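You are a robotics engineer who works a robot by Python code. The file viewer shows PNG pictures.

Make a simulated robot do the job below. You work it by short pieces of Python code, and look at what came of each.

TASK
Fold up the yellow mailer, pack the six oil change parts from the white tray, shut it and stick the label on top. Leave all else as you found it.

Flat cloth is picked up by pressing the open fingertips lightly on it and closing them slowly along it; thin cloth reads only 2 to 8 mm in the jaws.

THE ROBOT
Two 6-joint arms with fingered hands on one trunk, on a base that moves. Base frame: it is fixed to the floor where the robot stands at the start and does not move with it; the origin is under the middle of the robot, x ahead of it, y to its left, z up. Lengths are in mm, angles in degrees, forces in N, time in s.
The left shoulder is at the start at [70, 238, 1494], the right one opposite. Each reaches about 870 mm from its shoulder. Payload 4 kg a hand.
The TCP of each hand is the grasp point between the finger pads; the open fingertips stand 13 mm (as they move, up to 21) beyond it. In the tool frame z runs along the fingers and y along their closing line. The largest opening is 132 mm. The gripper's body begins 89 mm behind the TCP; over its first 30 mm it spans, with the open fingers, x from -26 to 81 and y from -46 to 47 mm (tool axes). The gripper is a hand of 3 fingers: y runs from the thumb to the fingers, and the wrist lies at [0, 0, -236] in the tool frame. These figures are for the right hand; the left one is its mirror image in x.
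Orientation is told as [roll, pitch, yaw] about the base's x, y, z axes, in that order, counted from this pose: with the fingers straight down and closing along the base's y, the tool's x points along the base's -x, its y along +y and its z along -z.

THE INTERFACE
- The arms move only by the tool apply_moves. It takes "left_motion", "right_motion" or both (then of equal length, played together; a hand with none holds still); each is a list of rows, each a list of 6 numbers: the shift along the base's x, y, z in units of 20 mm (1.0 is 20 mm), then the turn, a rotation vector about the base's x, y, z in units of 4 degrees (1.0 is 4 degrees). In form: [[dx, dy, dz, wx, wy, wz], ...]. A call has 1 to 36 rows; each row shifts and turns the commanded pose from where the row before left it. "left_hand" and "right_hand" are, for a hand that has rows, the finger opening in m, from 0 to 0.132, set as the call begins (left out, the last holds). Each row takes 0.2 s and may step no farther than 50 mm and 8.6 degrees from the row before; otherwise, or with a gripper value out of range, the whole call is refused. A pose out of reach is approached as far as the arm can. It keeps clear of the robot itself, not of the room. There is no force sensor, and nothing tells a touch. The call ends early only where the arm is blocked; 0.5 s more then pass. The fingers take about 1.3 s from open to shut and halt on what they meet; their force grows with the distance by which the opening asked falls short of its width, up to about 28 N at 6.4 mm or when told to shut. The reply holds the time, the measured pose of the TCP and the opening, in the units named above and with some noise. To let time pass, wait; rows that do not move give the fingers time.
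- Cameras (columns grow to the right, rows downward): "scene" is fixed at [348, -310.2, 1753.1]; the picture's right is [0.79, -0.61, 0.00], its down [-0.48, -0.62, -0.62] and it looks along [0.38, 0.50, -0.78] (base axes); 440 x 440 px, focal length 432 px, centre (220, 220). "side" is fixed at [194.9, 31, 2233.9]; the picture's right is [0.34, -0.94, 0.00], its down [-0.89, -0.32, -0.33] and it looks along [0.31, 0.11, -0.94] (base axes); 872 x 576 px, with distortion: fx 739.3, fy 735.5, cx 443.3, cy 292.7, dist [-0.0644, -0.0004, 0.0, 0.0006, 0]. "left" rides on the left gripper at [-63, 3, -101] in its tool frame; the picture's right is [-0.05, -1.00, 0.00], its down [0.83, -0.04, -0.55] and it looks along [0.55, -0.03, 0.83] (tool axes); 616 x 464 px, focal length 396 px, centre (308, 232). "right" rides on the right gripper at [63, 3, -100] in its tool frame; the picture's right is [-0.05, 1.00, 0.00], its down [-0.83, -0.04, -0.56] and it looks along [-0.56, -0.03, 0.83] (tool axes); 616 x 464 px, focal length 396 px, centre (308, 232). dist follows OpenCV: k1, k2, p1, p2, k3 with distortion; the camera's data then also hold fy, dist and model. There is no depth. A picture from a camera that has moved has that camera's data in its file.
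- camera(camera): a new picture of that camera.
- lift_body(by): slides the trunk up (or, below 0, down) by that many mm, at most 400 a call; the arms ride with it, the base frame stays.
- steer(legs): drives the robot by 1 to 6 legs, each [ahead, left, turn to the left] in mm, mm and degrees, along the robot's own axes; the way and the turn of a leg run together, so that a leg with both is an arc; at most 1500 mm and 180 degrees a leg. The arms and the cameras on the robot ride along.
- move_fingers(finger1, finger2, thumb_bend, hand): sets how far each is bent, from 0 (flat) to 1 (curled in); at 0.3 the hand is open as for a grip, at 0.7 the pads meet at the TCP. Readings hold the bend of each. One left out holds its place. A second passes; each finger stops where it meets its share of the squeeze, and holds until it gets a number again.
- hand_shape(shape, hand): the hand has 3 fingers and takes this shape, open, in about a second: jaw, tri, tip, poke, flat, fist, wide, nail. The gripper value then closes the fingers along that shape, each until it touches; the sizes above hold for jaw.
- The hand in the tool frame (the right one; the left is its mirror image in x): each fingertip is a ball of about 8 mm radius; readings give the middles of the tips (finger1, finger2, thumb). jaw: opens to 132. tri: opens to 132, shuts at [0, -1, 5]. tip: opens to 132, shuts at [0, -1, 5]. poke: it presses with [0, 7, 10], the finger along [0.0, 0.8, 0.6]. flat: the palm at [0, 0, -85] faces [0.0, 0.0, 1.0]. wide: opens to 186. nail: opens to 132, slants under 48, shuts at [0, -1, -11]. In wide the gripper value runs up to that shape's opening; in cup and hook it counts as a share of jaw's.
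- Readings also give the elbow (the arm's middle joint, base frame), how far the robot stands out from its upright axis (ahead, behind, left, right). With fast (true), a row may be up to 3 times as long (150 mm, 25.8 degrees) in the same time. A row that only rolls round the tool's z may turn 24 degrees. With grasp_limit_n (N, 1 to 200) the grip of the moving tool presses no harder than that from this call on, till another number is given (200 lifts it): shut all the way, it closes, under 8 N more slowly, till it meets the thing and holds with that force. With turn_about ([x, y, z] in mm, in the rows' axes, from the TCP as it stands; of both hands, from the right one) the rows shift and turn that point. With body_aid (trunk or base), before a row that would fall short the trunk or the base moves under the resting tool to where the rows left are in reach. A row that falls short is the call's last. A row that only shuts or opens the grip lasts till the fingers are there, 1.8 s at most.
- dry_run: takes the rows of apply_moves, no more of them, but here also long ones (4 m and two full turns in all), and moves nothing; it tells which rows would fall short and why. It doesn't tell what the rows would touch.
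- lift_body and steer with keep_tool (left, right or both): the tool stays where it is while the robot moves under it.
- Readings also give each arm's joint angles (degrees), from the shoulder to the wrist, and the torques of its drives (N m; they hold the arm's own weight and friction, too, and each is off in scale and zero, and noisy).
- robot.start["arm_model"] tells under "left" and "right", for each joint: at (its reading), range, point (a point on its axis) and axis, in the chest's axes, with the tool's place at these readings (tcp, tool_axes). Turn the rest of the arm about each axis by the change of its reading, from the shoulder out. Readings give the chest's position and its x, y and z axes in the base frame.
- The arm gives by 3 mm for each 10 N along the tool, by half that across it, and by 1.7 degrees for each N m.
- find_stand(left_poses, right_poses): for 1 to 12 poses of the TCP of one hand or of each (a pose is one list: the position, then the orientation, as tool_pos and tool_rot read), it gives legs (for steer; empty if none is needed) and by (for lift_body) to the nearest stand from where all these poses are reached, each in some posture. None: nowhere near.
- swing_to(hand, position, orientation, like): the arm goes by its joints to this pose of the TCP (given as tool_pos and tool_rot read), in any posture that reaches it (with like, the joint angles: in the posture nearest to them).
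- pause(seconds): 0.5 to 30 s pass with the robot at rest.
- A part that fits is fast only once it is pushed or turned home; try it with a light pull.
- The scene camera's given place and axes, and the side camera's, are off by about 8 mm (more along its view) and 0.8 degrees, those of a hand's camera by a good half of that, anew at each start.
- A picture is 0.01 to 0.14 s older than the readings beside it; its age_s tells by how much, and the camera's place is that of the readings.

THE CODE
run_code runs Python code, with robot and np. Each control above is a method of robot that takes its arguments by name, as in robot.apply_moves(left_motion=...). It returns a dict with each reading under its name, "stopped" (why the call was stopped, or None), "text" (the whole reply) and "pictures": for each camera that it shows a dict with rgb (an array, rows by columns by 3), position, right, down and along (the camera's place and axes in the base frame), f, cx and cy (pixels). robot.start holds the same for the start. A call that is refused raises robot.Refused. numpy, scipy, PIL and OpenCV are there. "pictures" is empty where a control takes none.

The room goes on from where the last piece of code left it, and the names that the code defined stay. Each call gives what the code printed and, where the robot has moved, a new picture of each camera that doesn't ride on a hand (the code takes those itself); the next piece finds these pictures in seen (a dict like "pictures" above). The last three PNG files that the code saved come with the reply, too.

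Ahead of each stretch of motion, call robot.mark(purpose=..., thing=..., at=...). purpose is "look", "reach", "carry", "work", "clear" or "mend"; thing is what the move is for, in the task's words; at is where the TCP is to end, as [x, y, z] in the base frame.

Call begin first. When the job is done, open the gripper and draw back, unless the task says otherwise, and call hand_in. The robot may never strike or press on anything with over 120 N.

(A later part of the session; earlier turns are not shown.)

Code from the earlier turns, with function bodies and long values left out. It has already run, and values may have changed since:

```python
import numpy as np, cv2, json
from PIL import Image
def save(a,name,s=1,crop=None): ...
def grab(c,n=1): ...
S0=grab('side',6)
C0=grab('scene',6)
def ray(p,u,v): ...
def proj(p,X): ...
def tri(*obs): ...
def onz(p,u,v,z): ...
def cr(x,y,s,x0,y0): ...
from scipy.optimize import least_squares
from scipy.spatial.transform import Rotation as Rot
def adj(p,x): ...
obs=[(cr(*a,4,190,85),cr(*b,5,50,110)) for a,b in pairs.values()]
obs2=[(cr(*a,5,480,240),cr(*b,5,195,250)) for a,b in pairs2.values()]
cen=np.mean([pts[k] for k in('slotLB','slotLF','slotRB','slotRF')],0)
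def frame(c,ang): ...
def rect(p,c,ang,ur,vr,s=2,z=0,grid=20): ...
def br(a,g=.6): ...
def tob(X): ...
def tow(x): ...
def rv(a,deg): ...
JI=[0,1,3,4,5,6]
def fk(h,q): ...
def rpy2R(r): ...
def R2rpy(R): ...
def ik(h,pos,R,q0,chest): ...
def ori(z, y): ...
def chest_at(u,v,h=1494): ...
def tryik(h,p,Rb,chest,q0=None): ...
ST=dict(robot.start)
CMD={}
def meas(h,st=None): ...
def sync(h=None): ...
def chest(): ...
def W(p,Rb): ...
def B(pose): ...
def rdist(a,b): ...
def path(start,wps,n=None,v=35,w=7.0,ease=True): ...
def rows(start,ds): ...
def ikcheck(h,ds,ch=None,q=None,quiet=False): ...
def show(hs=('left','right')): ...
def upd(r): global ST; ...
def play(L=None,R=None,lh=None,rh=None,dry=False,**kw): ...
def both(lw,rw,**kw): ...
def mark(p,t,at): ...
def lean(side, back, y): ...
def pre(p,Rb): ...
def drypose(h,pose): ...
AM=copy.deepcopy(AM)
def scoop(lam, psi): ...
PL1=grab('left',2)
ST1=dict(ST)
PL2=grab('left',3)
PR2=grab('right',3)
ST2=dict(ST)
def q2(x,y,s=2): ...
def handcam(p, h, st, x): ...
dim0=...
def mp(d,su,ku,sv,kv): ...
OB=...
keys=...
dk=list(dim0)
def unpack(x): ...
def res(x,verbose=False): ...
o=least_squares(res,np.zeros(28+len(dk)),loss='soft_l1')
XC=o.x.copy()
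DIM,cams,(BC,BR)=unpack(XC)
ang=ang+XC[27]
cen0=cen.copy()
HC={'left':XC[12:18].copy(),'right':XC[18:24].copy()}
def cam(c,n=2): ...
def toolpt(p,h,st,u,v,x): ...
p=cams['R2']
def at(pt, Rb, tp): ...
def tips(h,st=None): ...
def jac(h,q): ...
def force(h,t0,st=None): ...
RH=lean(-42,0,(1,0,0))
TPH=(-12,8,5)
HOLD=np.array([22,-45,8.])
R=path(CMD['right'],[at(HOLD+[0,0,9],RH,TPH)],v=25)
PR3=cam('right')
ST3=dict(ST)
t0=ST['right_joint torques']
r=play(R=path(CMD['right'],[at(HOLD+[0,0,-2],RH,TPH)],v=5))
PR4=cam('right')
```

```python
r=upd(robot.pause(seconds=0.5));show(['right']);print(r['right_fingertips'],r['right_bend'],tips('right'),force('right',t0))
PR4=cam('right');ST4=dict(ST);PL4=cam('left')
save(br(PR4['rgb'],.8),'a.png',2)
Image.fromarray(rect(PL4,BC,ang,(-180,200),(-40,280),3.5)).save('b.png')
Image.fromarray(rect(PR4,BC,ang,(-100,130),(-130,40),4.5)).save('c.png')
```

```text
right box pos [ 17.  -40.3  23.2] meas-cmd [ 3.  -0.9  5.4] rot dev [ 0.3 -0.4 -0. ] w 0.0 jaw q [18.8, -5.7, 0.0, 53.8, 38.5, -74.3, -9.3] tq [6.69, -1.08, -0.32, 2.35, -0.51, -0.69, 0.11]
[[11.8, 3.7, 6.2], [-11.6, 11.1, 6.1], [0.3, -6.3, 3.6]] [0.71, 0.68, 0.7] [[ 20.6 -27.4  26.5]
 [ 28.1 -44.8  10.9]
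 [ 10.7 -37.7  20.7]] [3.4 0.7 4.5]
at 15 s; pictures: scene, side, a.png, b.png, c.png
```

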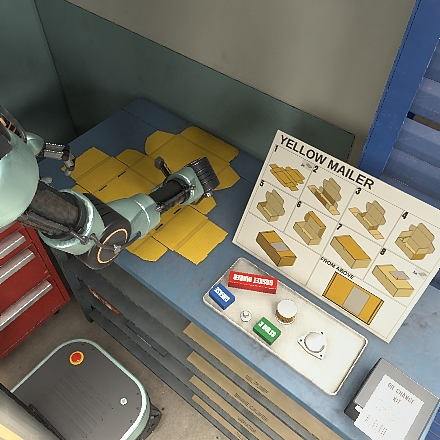

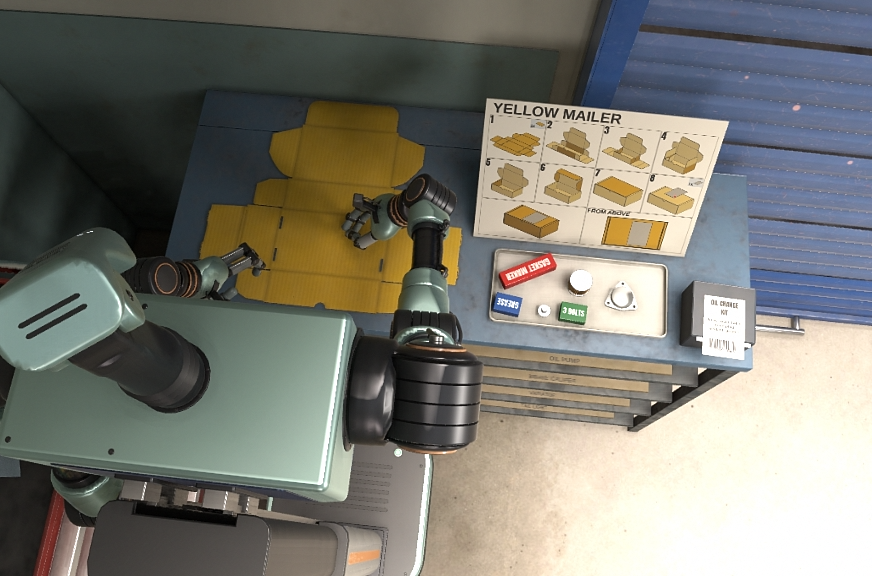

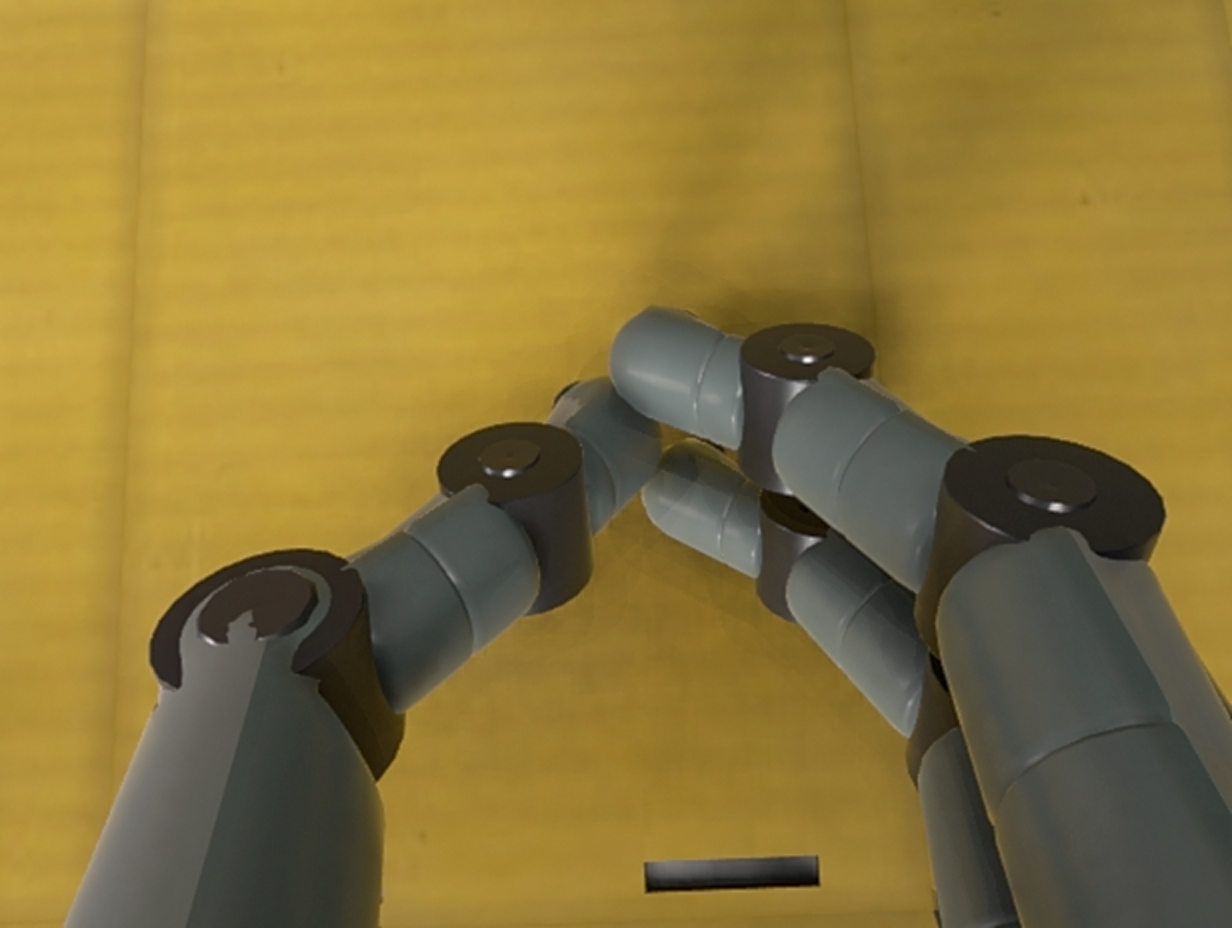

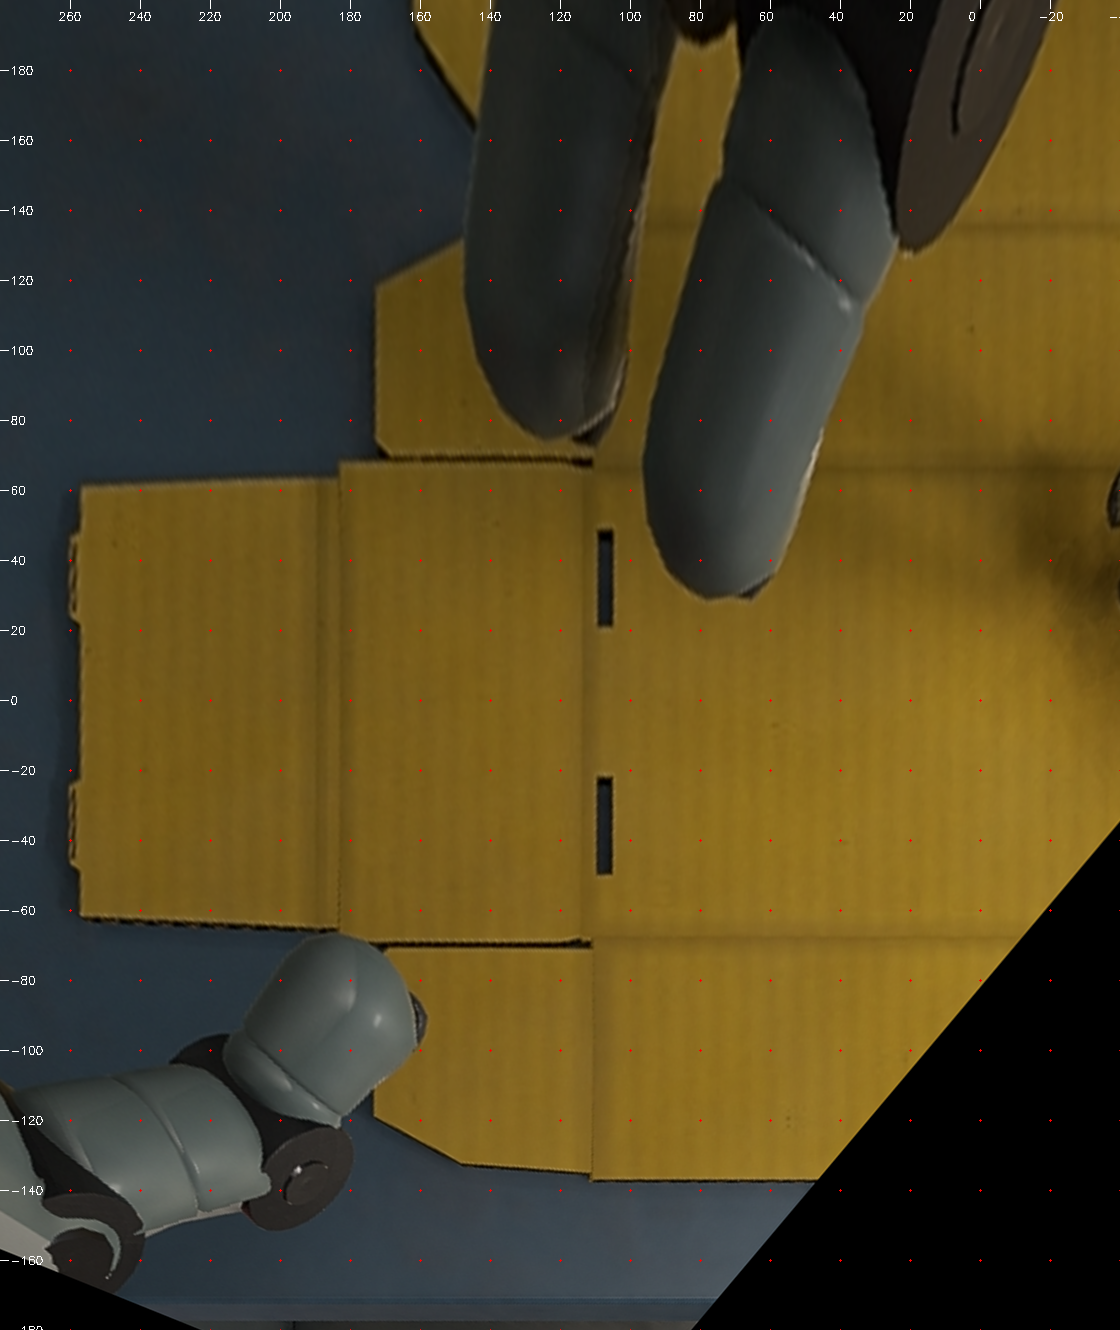

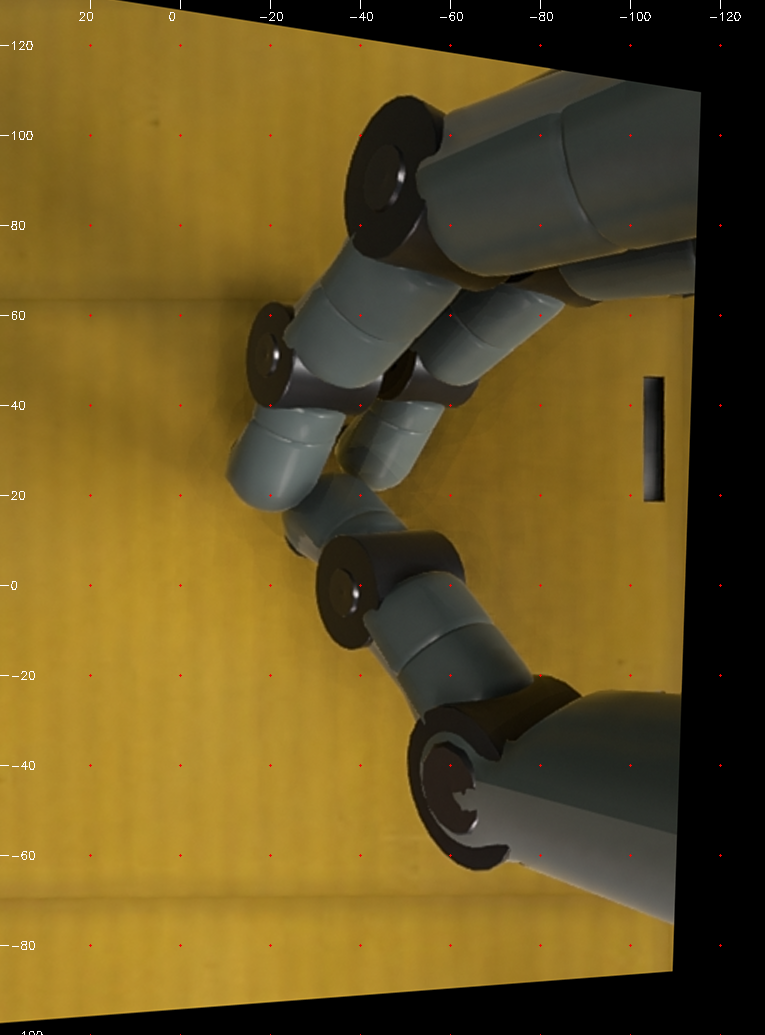

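```python
for nm,px,x in(('thumb DIP',(508,455),11.5),('thumb PIP',(258,603),12.5),('f1 DIP',(806,348),22),('f1 PIP',(1052,480),23),('thumb nail',(565,390),2),('f1 nail',(690,312),14)):
    print('shut',nm,toolpt(PR4,'right',ST4,*q2(*px),x))
for nm,px in(('sRB0',(645,862)),('sRB1',(817,856)),('sRB2',(818,884)),('sRB3',(646,892))):
    print(nm,[tob(onz(PR4,*q2(*px),BC[2]+dz)) for dz in(0,2,3)])
print(AM['right']['range'])
```

```text
shut thumb DIP [ 11.5 -11.7 -17.1]
shut thumb PIP [ 12.5 -31.8 -41.9]
shut f1 DIP [ 22.   23.  -14.2]
shut f1 PIP [ 23.   37.  -42.8]
shut thumb nail [ 2.  -7.5 16.2]
shut f1 nail [14.  12.5 16.6]
sRB0 [array([  18.9, -103. ,    0. ]), array([  18.9, -102.3,    2. ]), array([  18.9, -102. ,    3. ])]
sRB1 [array([  46.3, -103. ,    0. ]), array([  45.9, -102.4,    2. ]), array([  45.7, -102.1,    3. ])]
sRB2 [array([  46.1, -107.2,    0. ]), array([  45.7, -106.5,    2. ]), array([  45.6, -106.1,    3. ])]
sRB3 [array([  18.8, -107.5,    0. ]), array([  18.8, -106.8,    2. ]), array([  18.8, -106.4,    3. ])]
[[-66.0, 170.0], [-9.3, 147.0], [0.0, 0.0], [2.0, 144.0], [-164.0, 164.0], [-115.0, 115.0], [-172.0, 172.0]]
at 15 s; pictures: none, as the robot has not moved
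```

```python
RS=scoop(40,-45)
L=path(CMD['left'],[at((-152,85,32),RS,(0,-54,-3))],v=20)
R=path(CMD['right'],[at(HOLD+[0,0,-5],RH,TPH)],n=len(L))
ikcheck('left',L)
mark('reach','yellow mailer front wall',L[-1][0])
r=play(L+[L[-1]]*2,R,lh=90);show();print(r['left_fingertips'],r['left_bend'],tips('left'),tips('right'),force('right',t0))
PL5=cam('left',1);ST5=dict(ST)
save(br(PL5['rgb'],.8),'a.png',2)
```

```text
left rows 6 ik err 11.8 margin 0 maxstep 4 end q [-28.  -9.   0. 109.  29. -58. -63.] [(2, 2), (3, 6), (4, 10), (5, 12)]
left box pos [-129.9   99.    96. ] meas-cmd [-8.6 44.6 31.6] rot dev [4.9 5.1 0.6] w 88.5 nail q [-29.1, -9.4, 0.0, 119.8, 18.1, -69.8, -54.2] tq [0.63, -1.96, -0.12, 6.88, 0.31, 0.1, -0.02]
right box pos [ 15.9 -39.7  21.1] meas-cmd [ 1.9 -0.2  6.3] rot dev [ 0.3 -0.3  0. ] w 0.0 jaw q [18.7, -5.8, 0.0, 53.5, 38.5, -74.1, -9.4] tq [7.03, -1.37, -0.19, 3.11, -0.41, -0.39, 0.05]
[[-11.8, 52.7, 4.9], [12.5, 53.4, 4.8], [-0.3, -54.1, 4.6]] [0.43, 0.43, 0.44] [[-104.7   57.7  120.5]
 [ -87.3   74.7  120.9]
 [-160.9  128.7   62.7]] [[ 17.6 -28.6  27.3]
 [ 18.9 -46.3  10.3]
 [ 16.8 -39.5  20.7]] [2.1 0.2 4.7]
at 16 s; pictures: scene, side, a.png
```

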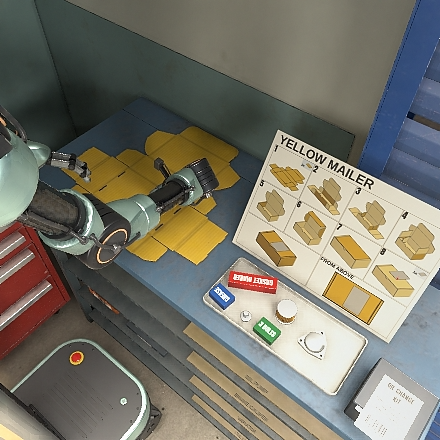

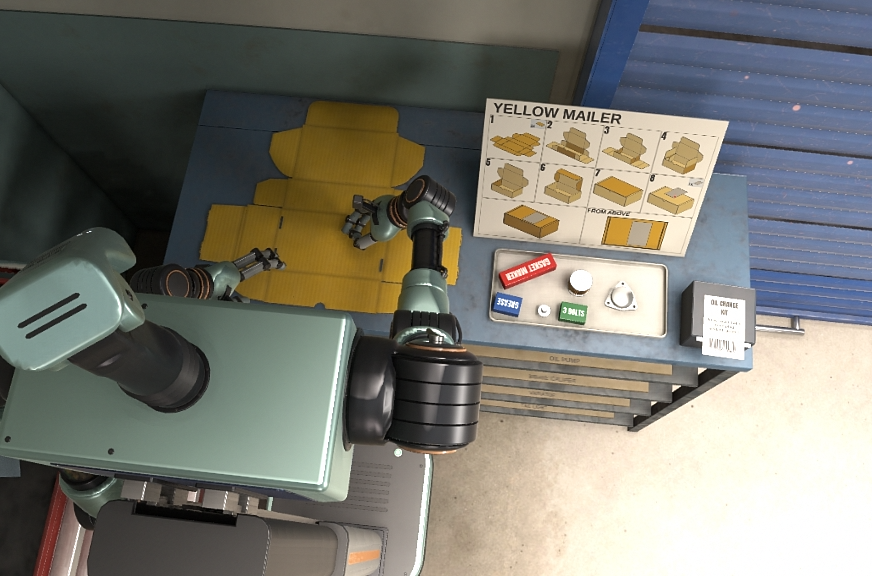

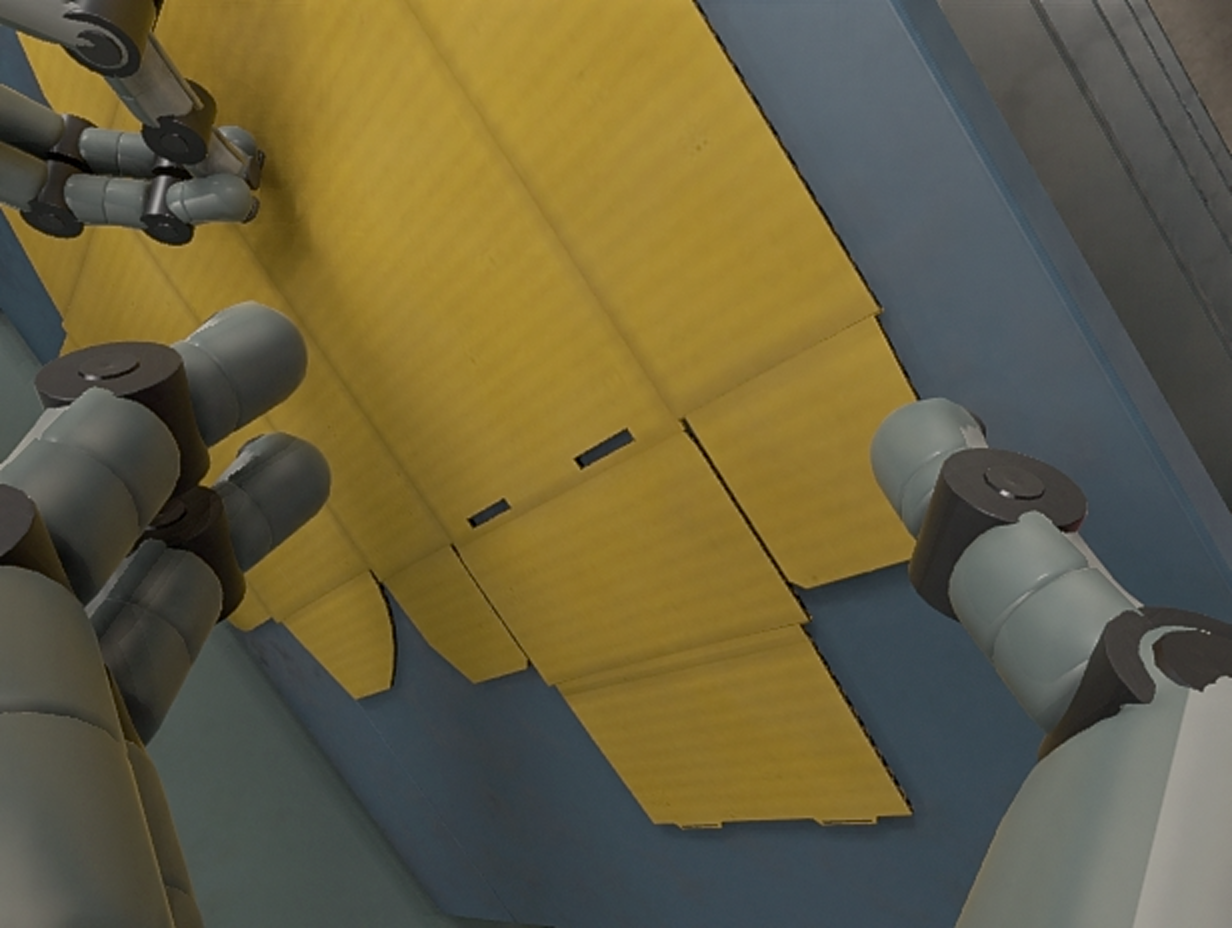

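```python
print(r['text']);print(tob(chest()[0]))
print([ (B(x)[0]).round(1) for x in L])
print([ (B(x)[0]).round(1) for x in R])
for nm,px,x in(('thumb DIP',(1015,482),-11),('thumb nail',(983,425),-2)):print(nm,toolpt(PL5,'left',ST5,*q2(*px),x))
save(br(PL5['rgb'],.7),'a.png',8,(40,30,160,140))
```

```text
time_s: 15.8
left_tool_pos: [510.5, 497.9, 978.1]
left_tool_rot: [32.9, -0.1, -120.6]
left_width: 88.5
left_shape: nail
left_bend: [0.43, 0.43, 0.44]
left_fingertips: [[-11.8, 52.7, 4.9], [12.5, 53.4, 4.8], [-0.3, -54.1, 4.6]]
left_joint angles: [-29.1, -9.4, 0.0, 119.8, 18.1, -69.8, -54.2]
left_joint torques: [0.63, -1.96, -0.12, 6.88, 0.31, 0.1, -0.02]
left_elbow: [95.4, 466.3, 1202.5]
left hand out of reach, approached as far as the arm can: row 3 (row 3: the arm would meet the robot's body; short by 15.0 mm and 2.0 degrees)
right_tool_pos: [685.2, 398.1, 903.2]
right_tool_rot: [0.4, 42.3, -75.9]
right_width: 0.0
right_shape: jaw
right_bend: [0.73, 0.72, 0.71]
right_fingertips: [[12.4, 1.8, 2.8], [-12.1, 3.0, 3.5], [-0.1, 0.9, 0.4]]
right_joint angles: [18.7, -5.8, 0.0, 53.5, 38.5, -74.1, -9.4]
right_joint torques: [7.03, -1.37, -0.19, 3.11, -0.41, -0.39, 0.05]
right_elbow: [444.5, 152.7, 1202.0]
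left joints allow a turn about the tool's z of: [110.0, 0.0]
right joints allow a turn about the tool's z of: [180.0, -160.0]
trunk travel left (down, up): [-940.0, 0.0]
robot x, y, heading: [198.4, 299.2, 14.4]
stands out: [544.0, 271.0, 301.0, 298.0]
chest position: [201.0, 299.6, 1494.8]
chest axes: [[0.9693, 0.2458, -0.0013], [-0.2458, 0.9693, -0.0001], [0.0012, 0.0004, 1.0]]
[-477.8  -19.7  612.7]
[array([-132.3,  112.5,  107.4]), array([-129.9,   99.6,   97.8]), array([-127.5,   86.7,   88.3]), array([-125. ,   73.8,   78.7]), array([-122.6,   60.8,   69.2]), array([-121.4,   54.4,   64.4])]
[array([ 14. , -39.4,  17.4]), array([ 14. , -39.4,  16.8]), array([ 14. , -39.4,  16.2]), array([ 14. , -39.4,  15.6]), array([ 14. , -39.4,  15. ]), array([ 14. , -39.4,  14.7])]
thumb DIP [-11.  -50.3 -22. ]
thumb nail [ -2.  -60.6   7.9]
at 16 s; pictures: a.png
```

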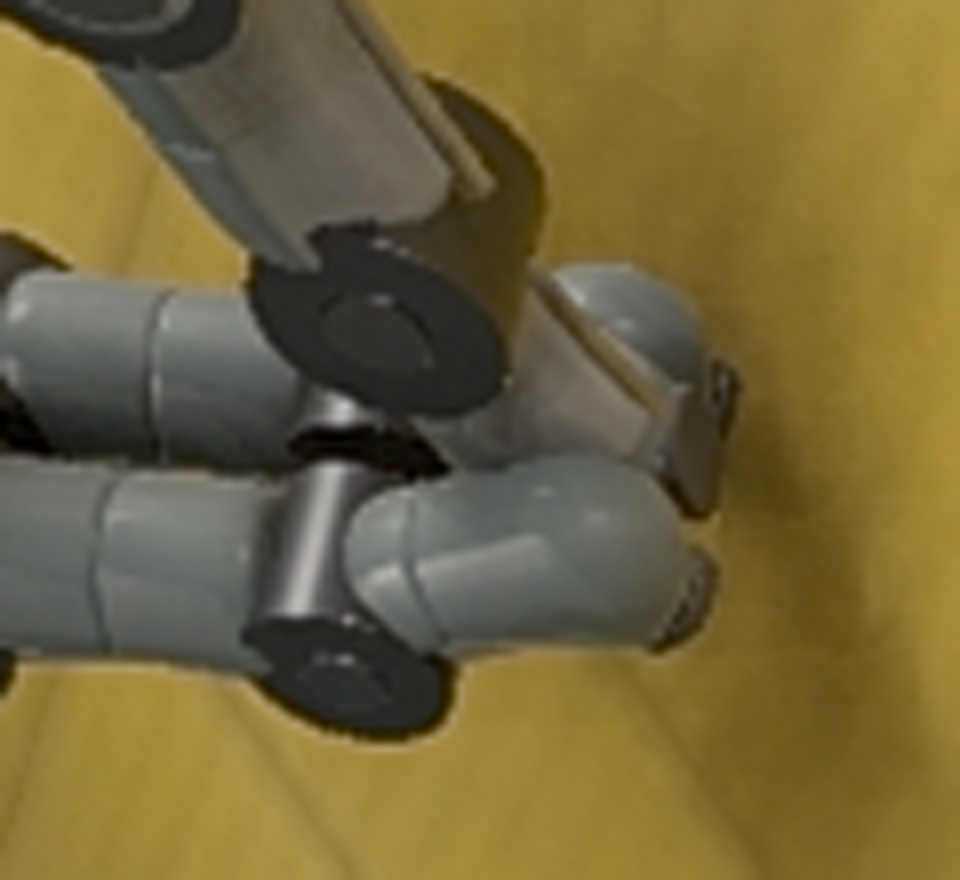

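```python
CMD['right']=R[2];sync('left')
def overlay_tips(p,h,st,s=3,g=.7):
    im=cv2.resize(br(p['rgb'],g),None,fx=s,fy=s,interpolation=cv2.INTER_CUBIC)
    tp,tR=meas(h,st)
    for t,rad in zip(st[h+'_fingertips'],(8,8,9)):
        c=tR@np.array(t)+tp;d=c-p['position'];d/=np.linalg.norm(d);a=np.cross(d,[0,0,1.]);a/=np.linalg.norm(a);b=np.cross(d,a)
        uv=proj(p,[c+rad*(np.cos(k)*a+np.sin(k)*b) for k in np.linspace(0,6.28,40)])
        cv2.polylines(im,[((uv+.5)*s).astype(np.int32)],True,(255,0,0),1)
    return im
a=overlay_tips(PL5,'left',ST5)[400:1000,150:1700];b=overlay_tips(cams['L2'],'left',ST2)[480:1080,150:1700]
Image.fromarray(np.vstack([a,b])).save('a.png')
a=overlay_tips(PR4,'right',ST4)[400:1000,:];b=overlay_tips(cams['R2'],'right',ST2)[380:980,:]
Image.fromarray(np.vstack([a,b])).save('b.png')
Image.fromarray(overlay_tips(PL5,'right',ST5,8)[200:1200,0:1300]).save('c.png')
```

```text
at 16 s; pictures: a.png, b.png, c.png
```

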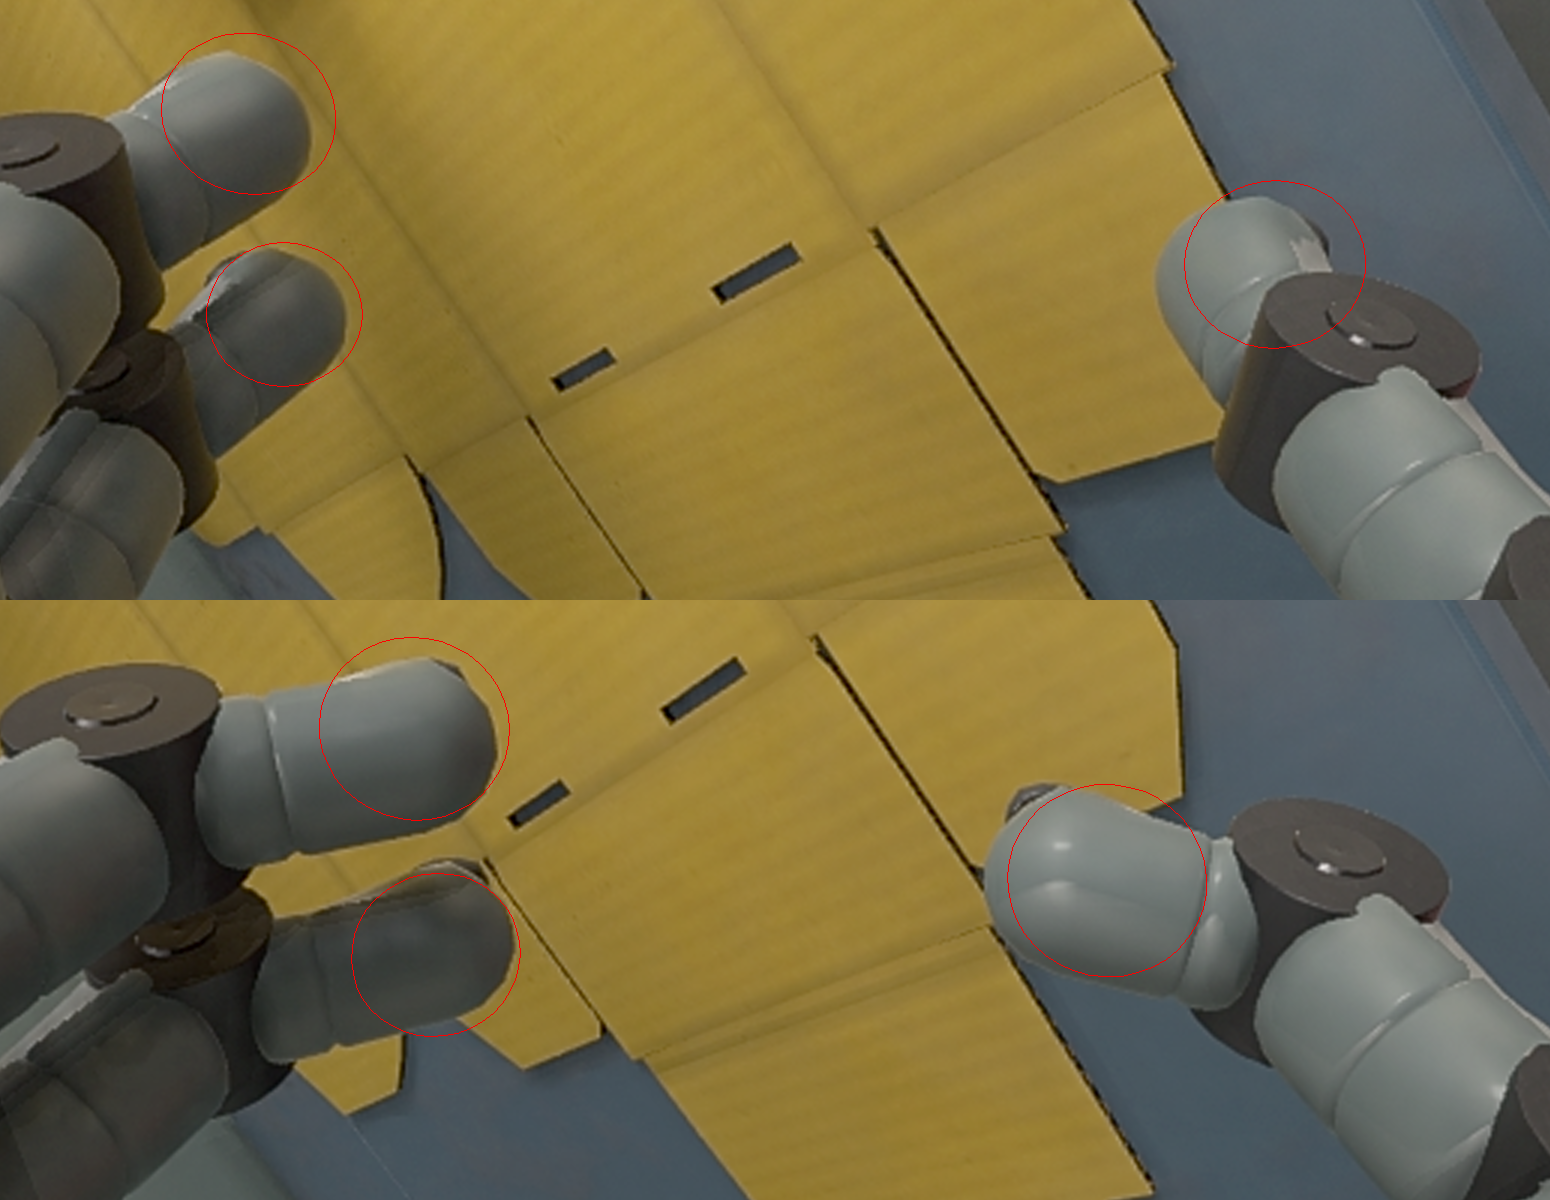

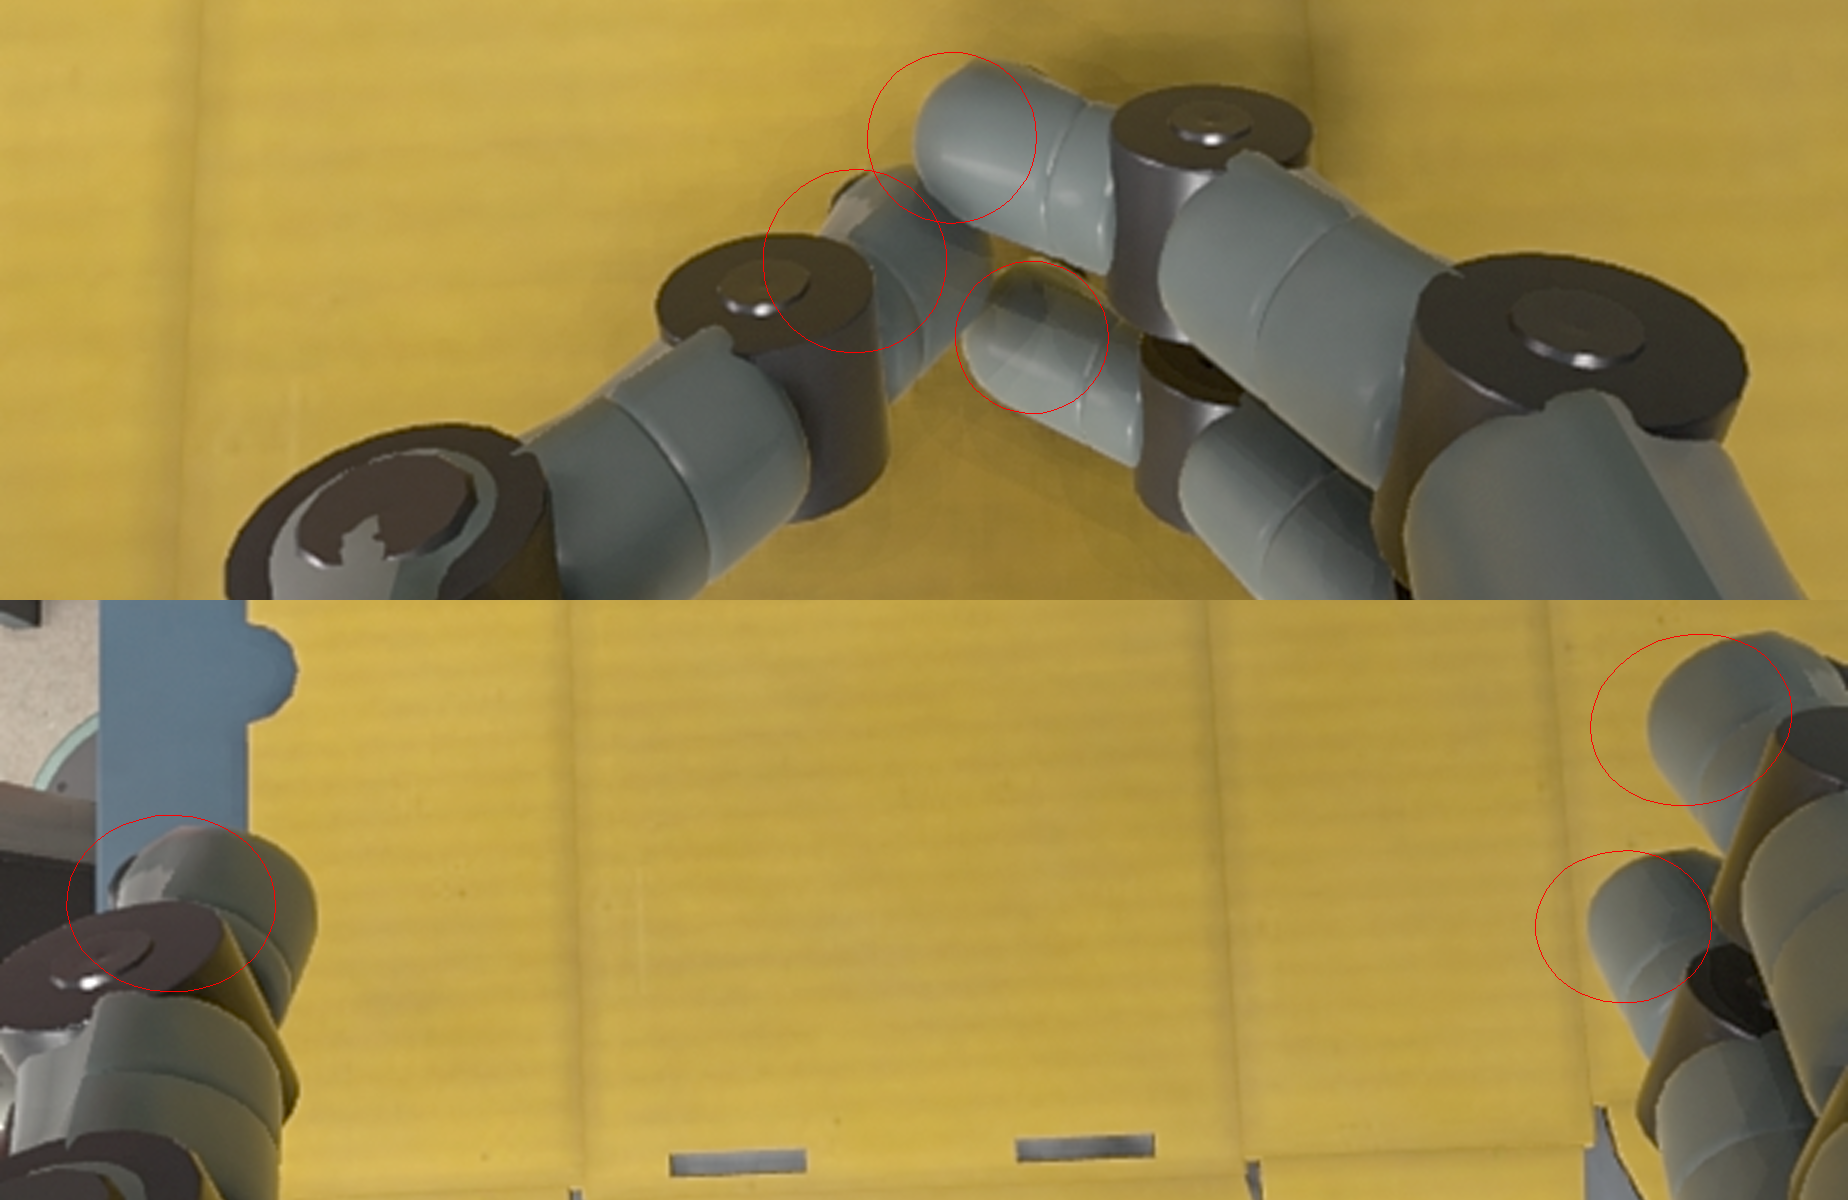

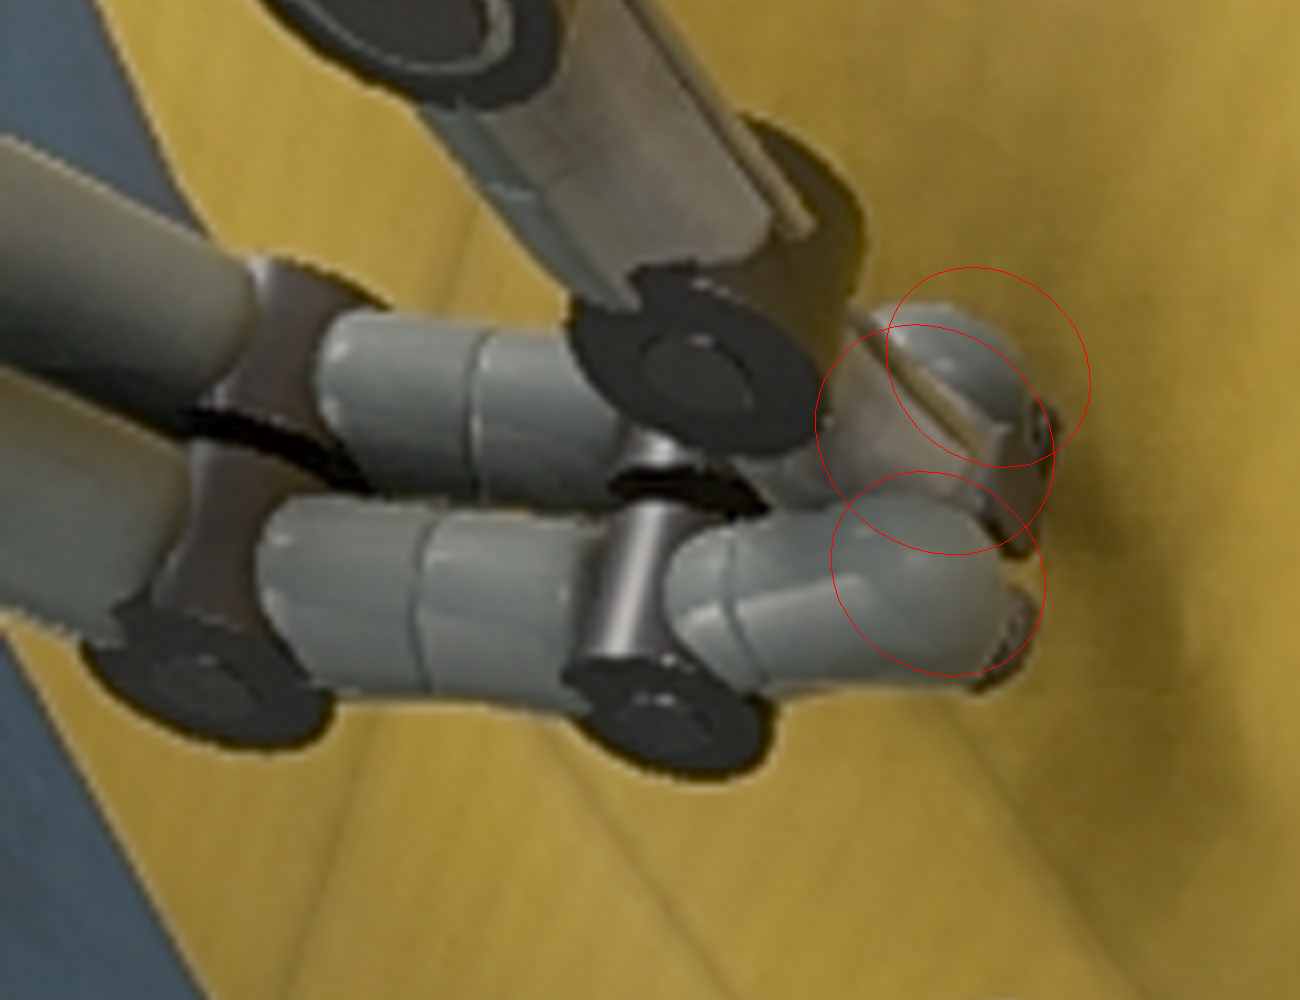

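```python
def raw(p,h,st,x):
    tp,tR=meas(h,st);q=dict(p);Rc=(tR@Rot.from_rotvec(np.radians(x[3:6])).as_matrix()@tR.T).T
    q['position']=p['position']-tR@x[:3]
    for k in('right','down','along'):q[k]=Rc@p[k]
    return q
rPL5=raw(PL5,'left',ST5,HC['left']);rPR3=raw(PR3,'right',ST3,HC['right'])
def wt(h,st): tp,tR=meas(h,st);return np.array(st[h+'_fingertips'])@tR.T+tp
TO=[('left',PL2,ST2,proj(cams['L2'],wt('left',ST2))+np.array([(-12,12),(-6,-8),(-23,3)])/3),('left',rPL5,ST5,proj(PL5,wt('left',ST5))+np.array([(-24,10),(-16,2),(-28,8)])/3),('right',PR2,ST2,proj(cams['R2'],wt('right',ST2))+np.array([(58,-5),(53,-3),(42,5)])/3)]
SL=[(-1,'su1',1,'sv0'),(-1,'su1',1,'sv1'),(-1,'su0',1,'sv1'),(-1,'su0',1,'sv0'),(1,'su0',1,'sv0'),(1,'su0',1,'sv1'),(1,'su1',1,'sv1'),(1,'su1',1,'sv0')]
OB5=list(zip(SL+[(-1,'wu',1,'wv'),(-1,'iu',1,'iv'),(1,'iu',1,'iv'),(1,'c2u',1,'c2v'),(1,'d1u',1,'dv'),(1,'d2u',1,'dv')],[q2(*b) for b in[(628,428),(634,441),(581,468),(574,457),(505,498),(511,509),(474,528),(468,519),(880,313),(911,815),(654,823),(475,683),(357,699),(391,688)]]))
OB3=list(zip([a for a,b in OB['R2'][:8]],[q2(*b) for b in[(269,856),(426,851),(427,877),(269,884),(673,843),(835,836),(836,864),(674,870)]]))
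ang0=ang-XC[27]
def unpack(x):
    d={k:dim0[k]+x[28+i] for i,k in enumerate(dk)};d['sm']=(d['su0']+d['su1'])/2;d['svm']=(d['sv0']+d['sv1'])/2
    cams={'S':adj(S0,x[:6]),'C':adj(C0,x[6:12]),'L2':handcam(PL2,'left',ST2,x[12:18]),'L1':handcam(PL1,'left',ST1,x[12:18]),'R2':handcam(PR2,'right',ST2,x[18:24])}
    return d,cams,frame(cen0+x[24:27],ang0+x[27])
def res2(x,verbose=False):
    r=list(res(x[:-3],verbose));d,cm,(c,R)=unpack(x)
    for h,p,st,uv in TO:
        e=proj(handcam(p,h,st,x[12:18] if h=='left' else x[18:24]),wt(h,st))-uv;r+=list(e.ravel()/2.5)
        if verbose:print(h,e.round(1).tolist())
    c5,R5=frame(c+np.r_[x[-3:-1],0],ang0+x[27]+x[-1])
    for p,ob,c_,R_ in((handcam(rPL5,'left',ST5,x[12:18]),OB5,c5,R5),(handcam(rPR3,'right',ST3,x[18:24]),OB3,c,R)):
        e=proj(p,np.array([mp(d,*a) for a,b in ob])@R_.T+c_)-np.array([b for a,b in ob]);r+=list(e.ravel()/1.0)
        if verbose:print(e.round(1).tolist())
    return np.array(r)
o=least_squares(res2,np.r_[XC,0,0,0],loss='soft_l1');res2(o.x,True)
np.set_printoptions(precision=2);print(o.x[:28].round(2),o.x[-3:],o.cost);print(np.sqrt(np.diag(np.linalg.inv(o.jac.T@o.jac)))[:28]);print({k:float(round(v,1)) for k,v in unpack(o.x)[0].items()});np.set_printoptions(precision=1)
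```

```text
L2 [[-0.7, -0.3], [0.2, -0.6], [0.3, 0.2], [-0.4, 0.4], [-0.8, 0.0], [0.1, -0.2], [0.7, -0.1], [-0.1, -0.2], [0.2, 0.0], [0.1, 1.0], [0.3, -1.2], [0.0, 0.5], [0.0, 0.4], [3.9, -2.4], [-2.3, 0.1], [-0.4, 0.5], [-1.1, 0.2], [-0.3, 0.3]]
R2 [[0.3, 0.4], [-0.1, -0.0], [0.2, -0.5], [0.5, -0.2], [0.0, 0.1], [-0.7, 0.2], [-0.3, -0.3], [-0.1, -0.4], [0.3, 0.2], [-1.0, 0.2], [0.1, -1.2], [-0.6, 0.3], [0.6, -0.1], [0.8, 0.1], [-0.2, 0.1], [0.0, -0.1]]
L1 [[0.2, -0.4], [0.0, 1.0], [-0.1, 0.8], [0.7, 0.3], [-0.7, 0.3], [-0.3, -4.1]]
S [[-0.0, 0.0], [-0.1, -0.2], [0.1, 0.0], [-0.1, 0.0], [-0.2, -0.5], [-0.4, 0.2], [-0.0, -0.1], [0.1, 0.1], [0.3, 0.3], [0.3, -0.0], [0.1, 0.2]]
C [[0.1, 0.0], [0.2, 0.1], [-0.0, 0.1], [0.1, 0.1], [-0.3, 0.1], [-0.1, 0.0], [0.1, -0.4], [-0.2, -0.1], [0.2, -0.2], [-0.3, 0.1], [0.2, -0.0]]
left [[-2.3, -1.1], [-3.7, 4.1], [-2.4, 0.3]]
left [[3.2, -0.0], [0.9, 1.4], [-0.5, -1.1]]
right [[-3.1, 0.6], [-2.8, 0.2], [0.2, -0.5]]
[[-0.4, 0.3], [0.5, -0.2], [0.4, 0.9], [0.2, 0.9], [0.6, -0.1], [1.0, -0.7], [0.6, 0.2], [0.4, 0.1], [-1.2, 0.2], [-1.8, -2.6], [0.5, -1.5], [0.5, -0.6], [0.4, -0.5], [0.6, -0.6]]
[[-0.6, -0.1], [0.0, -0.2], [-0.4, 0.7], [-0.9, -0.3], [0.3, -0.3], [0.6, 0.5], [1.2, 0.5], [0.5, 0.2]]
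[ 1.6  -7.74  3.73  0.01  0.57  0.06 -3.67 -0.07  3.84 -0.21 -0.69 -0.11 -2.73 -2.45 -3.22 -0.09 -0.03  0.02 -0.68 -3.    3.28 -0.36  0.14  0.23 -3.41 -6.12
 11.41 -0.1 ] [1.41 2.19 0.01] 52.325476056471146
[6.54 6.78 4.62 0.26 0.27 0.15 5.15 3.68 4.71 0.21 0.3  0.16 0.51 0.58 0.73 0.16 0.13 0.09 0.58 0.6  0.63 0.09 0.13 0.13 0.52 0.42 0.77 0.11]
{'su0': 21.3, 'su1': 48.9, 'sv0': 104.5, 'sv1': 109.0, 'wu': 136.2, 'wv': 110.3, 'c1u': 131.6, 'c1v': 146.8, 'c2u': 117.7, 'c2v': 172.4, 'iu': 60.6, 'iv': 256.3, 'ou': 67.3, 'ov': 182.9, 'd1u': 237.6, 'd2u': 192.9, 'dv': 162.0, 'nv': 11.2, 'nu': 125.4, 'sm': 35.1, 'svm': 106.8}
at 16 s; pictures: none, as the robot has not moved
```

```python
XC=o.x[:-3].copy();DIM,cams,(c_,R_)=unpack(XC)
BC,BR=frame(c_+np.r_[o.x[-3:-1],0],ang0+XC[27]+o.x[-1]);ang=ang0+XC[27]+o.x[-1];print(BC,ang)
HC={'left':XC[12:18].copy(),'right':XC[18:24].copy()}
_play=play
def play(L=None,R=None,lh=None,rh=None,dry=False,check=True,**kw):
    D={h:d for h,d in(('left',L),('right',R)) if d}
    n=max(len(d) for d in D.values())
    D={h:list(d)+[d[-1]]*(n-len(d)) for h,d in D.items()}
    if dry or check:
        t=robot.dry_run(**{h+'_motion':rows(CMD[h],D[h][:36]) for h in D})['text']
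        ok='fall short' not in t
        if dry or not ok:
            for h in D:ikcheck(h,D[h])
            print(t.split('left fingertips')[0].split('right fingertips')[0])
        if dry:return ok
        if not ok: raise RuntimeError('out of reach, not moved')
    for i in range(0,n,36):
        a={h+'_motion':rows(CMD[h],D[h][i:i+36]) for h in D}
        if i==0:
            if lh is not None:a['left_hand']=lh/1000
            if rh is not None:a['right_hand']=rh/1000
        r=upd(robot.apply_moves(**a,**kw))
        for h in D:CMD[h]=D[h][min(i+35,n-1)]
        if r.get('stopped') or 'out of reach' in r['text'] or 'blocked' in r['text']:
            print(r['text']);raise RuntimeError('short')
    return r
RS=scoop(58,-45);TB=np.array([-.3,-54.1,4.6])
L=path(CMD['left'],[at((-158,100,48),scoop(48,-45),TB),at((-155,75,17),RS,TB)],v=20)
ikcheck('left',L)
mark('reach','yellow mailer front wall',L[-1][0])
r=play(L);show();print(r['left_fingertips'],tips('left'),tips('right'))
PL6=cam('left',2);ST6=dict(ST);tl0=ST['left_joint torques']
save(br(PL6['rgb'],.8),'a.png',2)
```

```text
[657.3 434.3 882.6] 13.641230638472585
left rows 5 ik err 0.0 margin 2 maxstep 12 end q [-34.  -3.   0. 103.  62. -43. -87.] []
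left box pos [-138.6   59.    64.3] meas-cmd [-1.3  1.3 -1. ] rot dev [ 0.1 -0.1 -0.2] w 89.5 nail q [-34.2, -3.4, 0.0, 103.3, 62.0, -42.9, -87.2] tq [-1.87, -1.3, -0.12, 6.45, 0.4, -0.07, 0.05]
right box pos [ 18.3 -41.7  20.5] meas-cmd [ 1.6 -0.2  4.7] rot dev [ 0.3 -0.3 -0.1] w 0.0 jaw q [18.8, -5.8, 0.0, 53.4, 38.5, -74.2, -9.4] tq [8.11, -1.4, -0.14, 2.78, -0.4, -0.2, 0.01]
[[-11.8, 52.7, 4.9], [12.5, 53.4, 4.8], [-0.3, -54.1, 4.6]] [[-124.5   27.8  106.4]
 [-107.    44.7  107.1]
 [-156.1   76.5   16. ]] [[ 20.1 -30.7  26.8]
 [ 21.4 -48.3   9.8]
 [ 19.2 -41.5  20.2]]
at 17 s; pictures: scene, side, a.png
```

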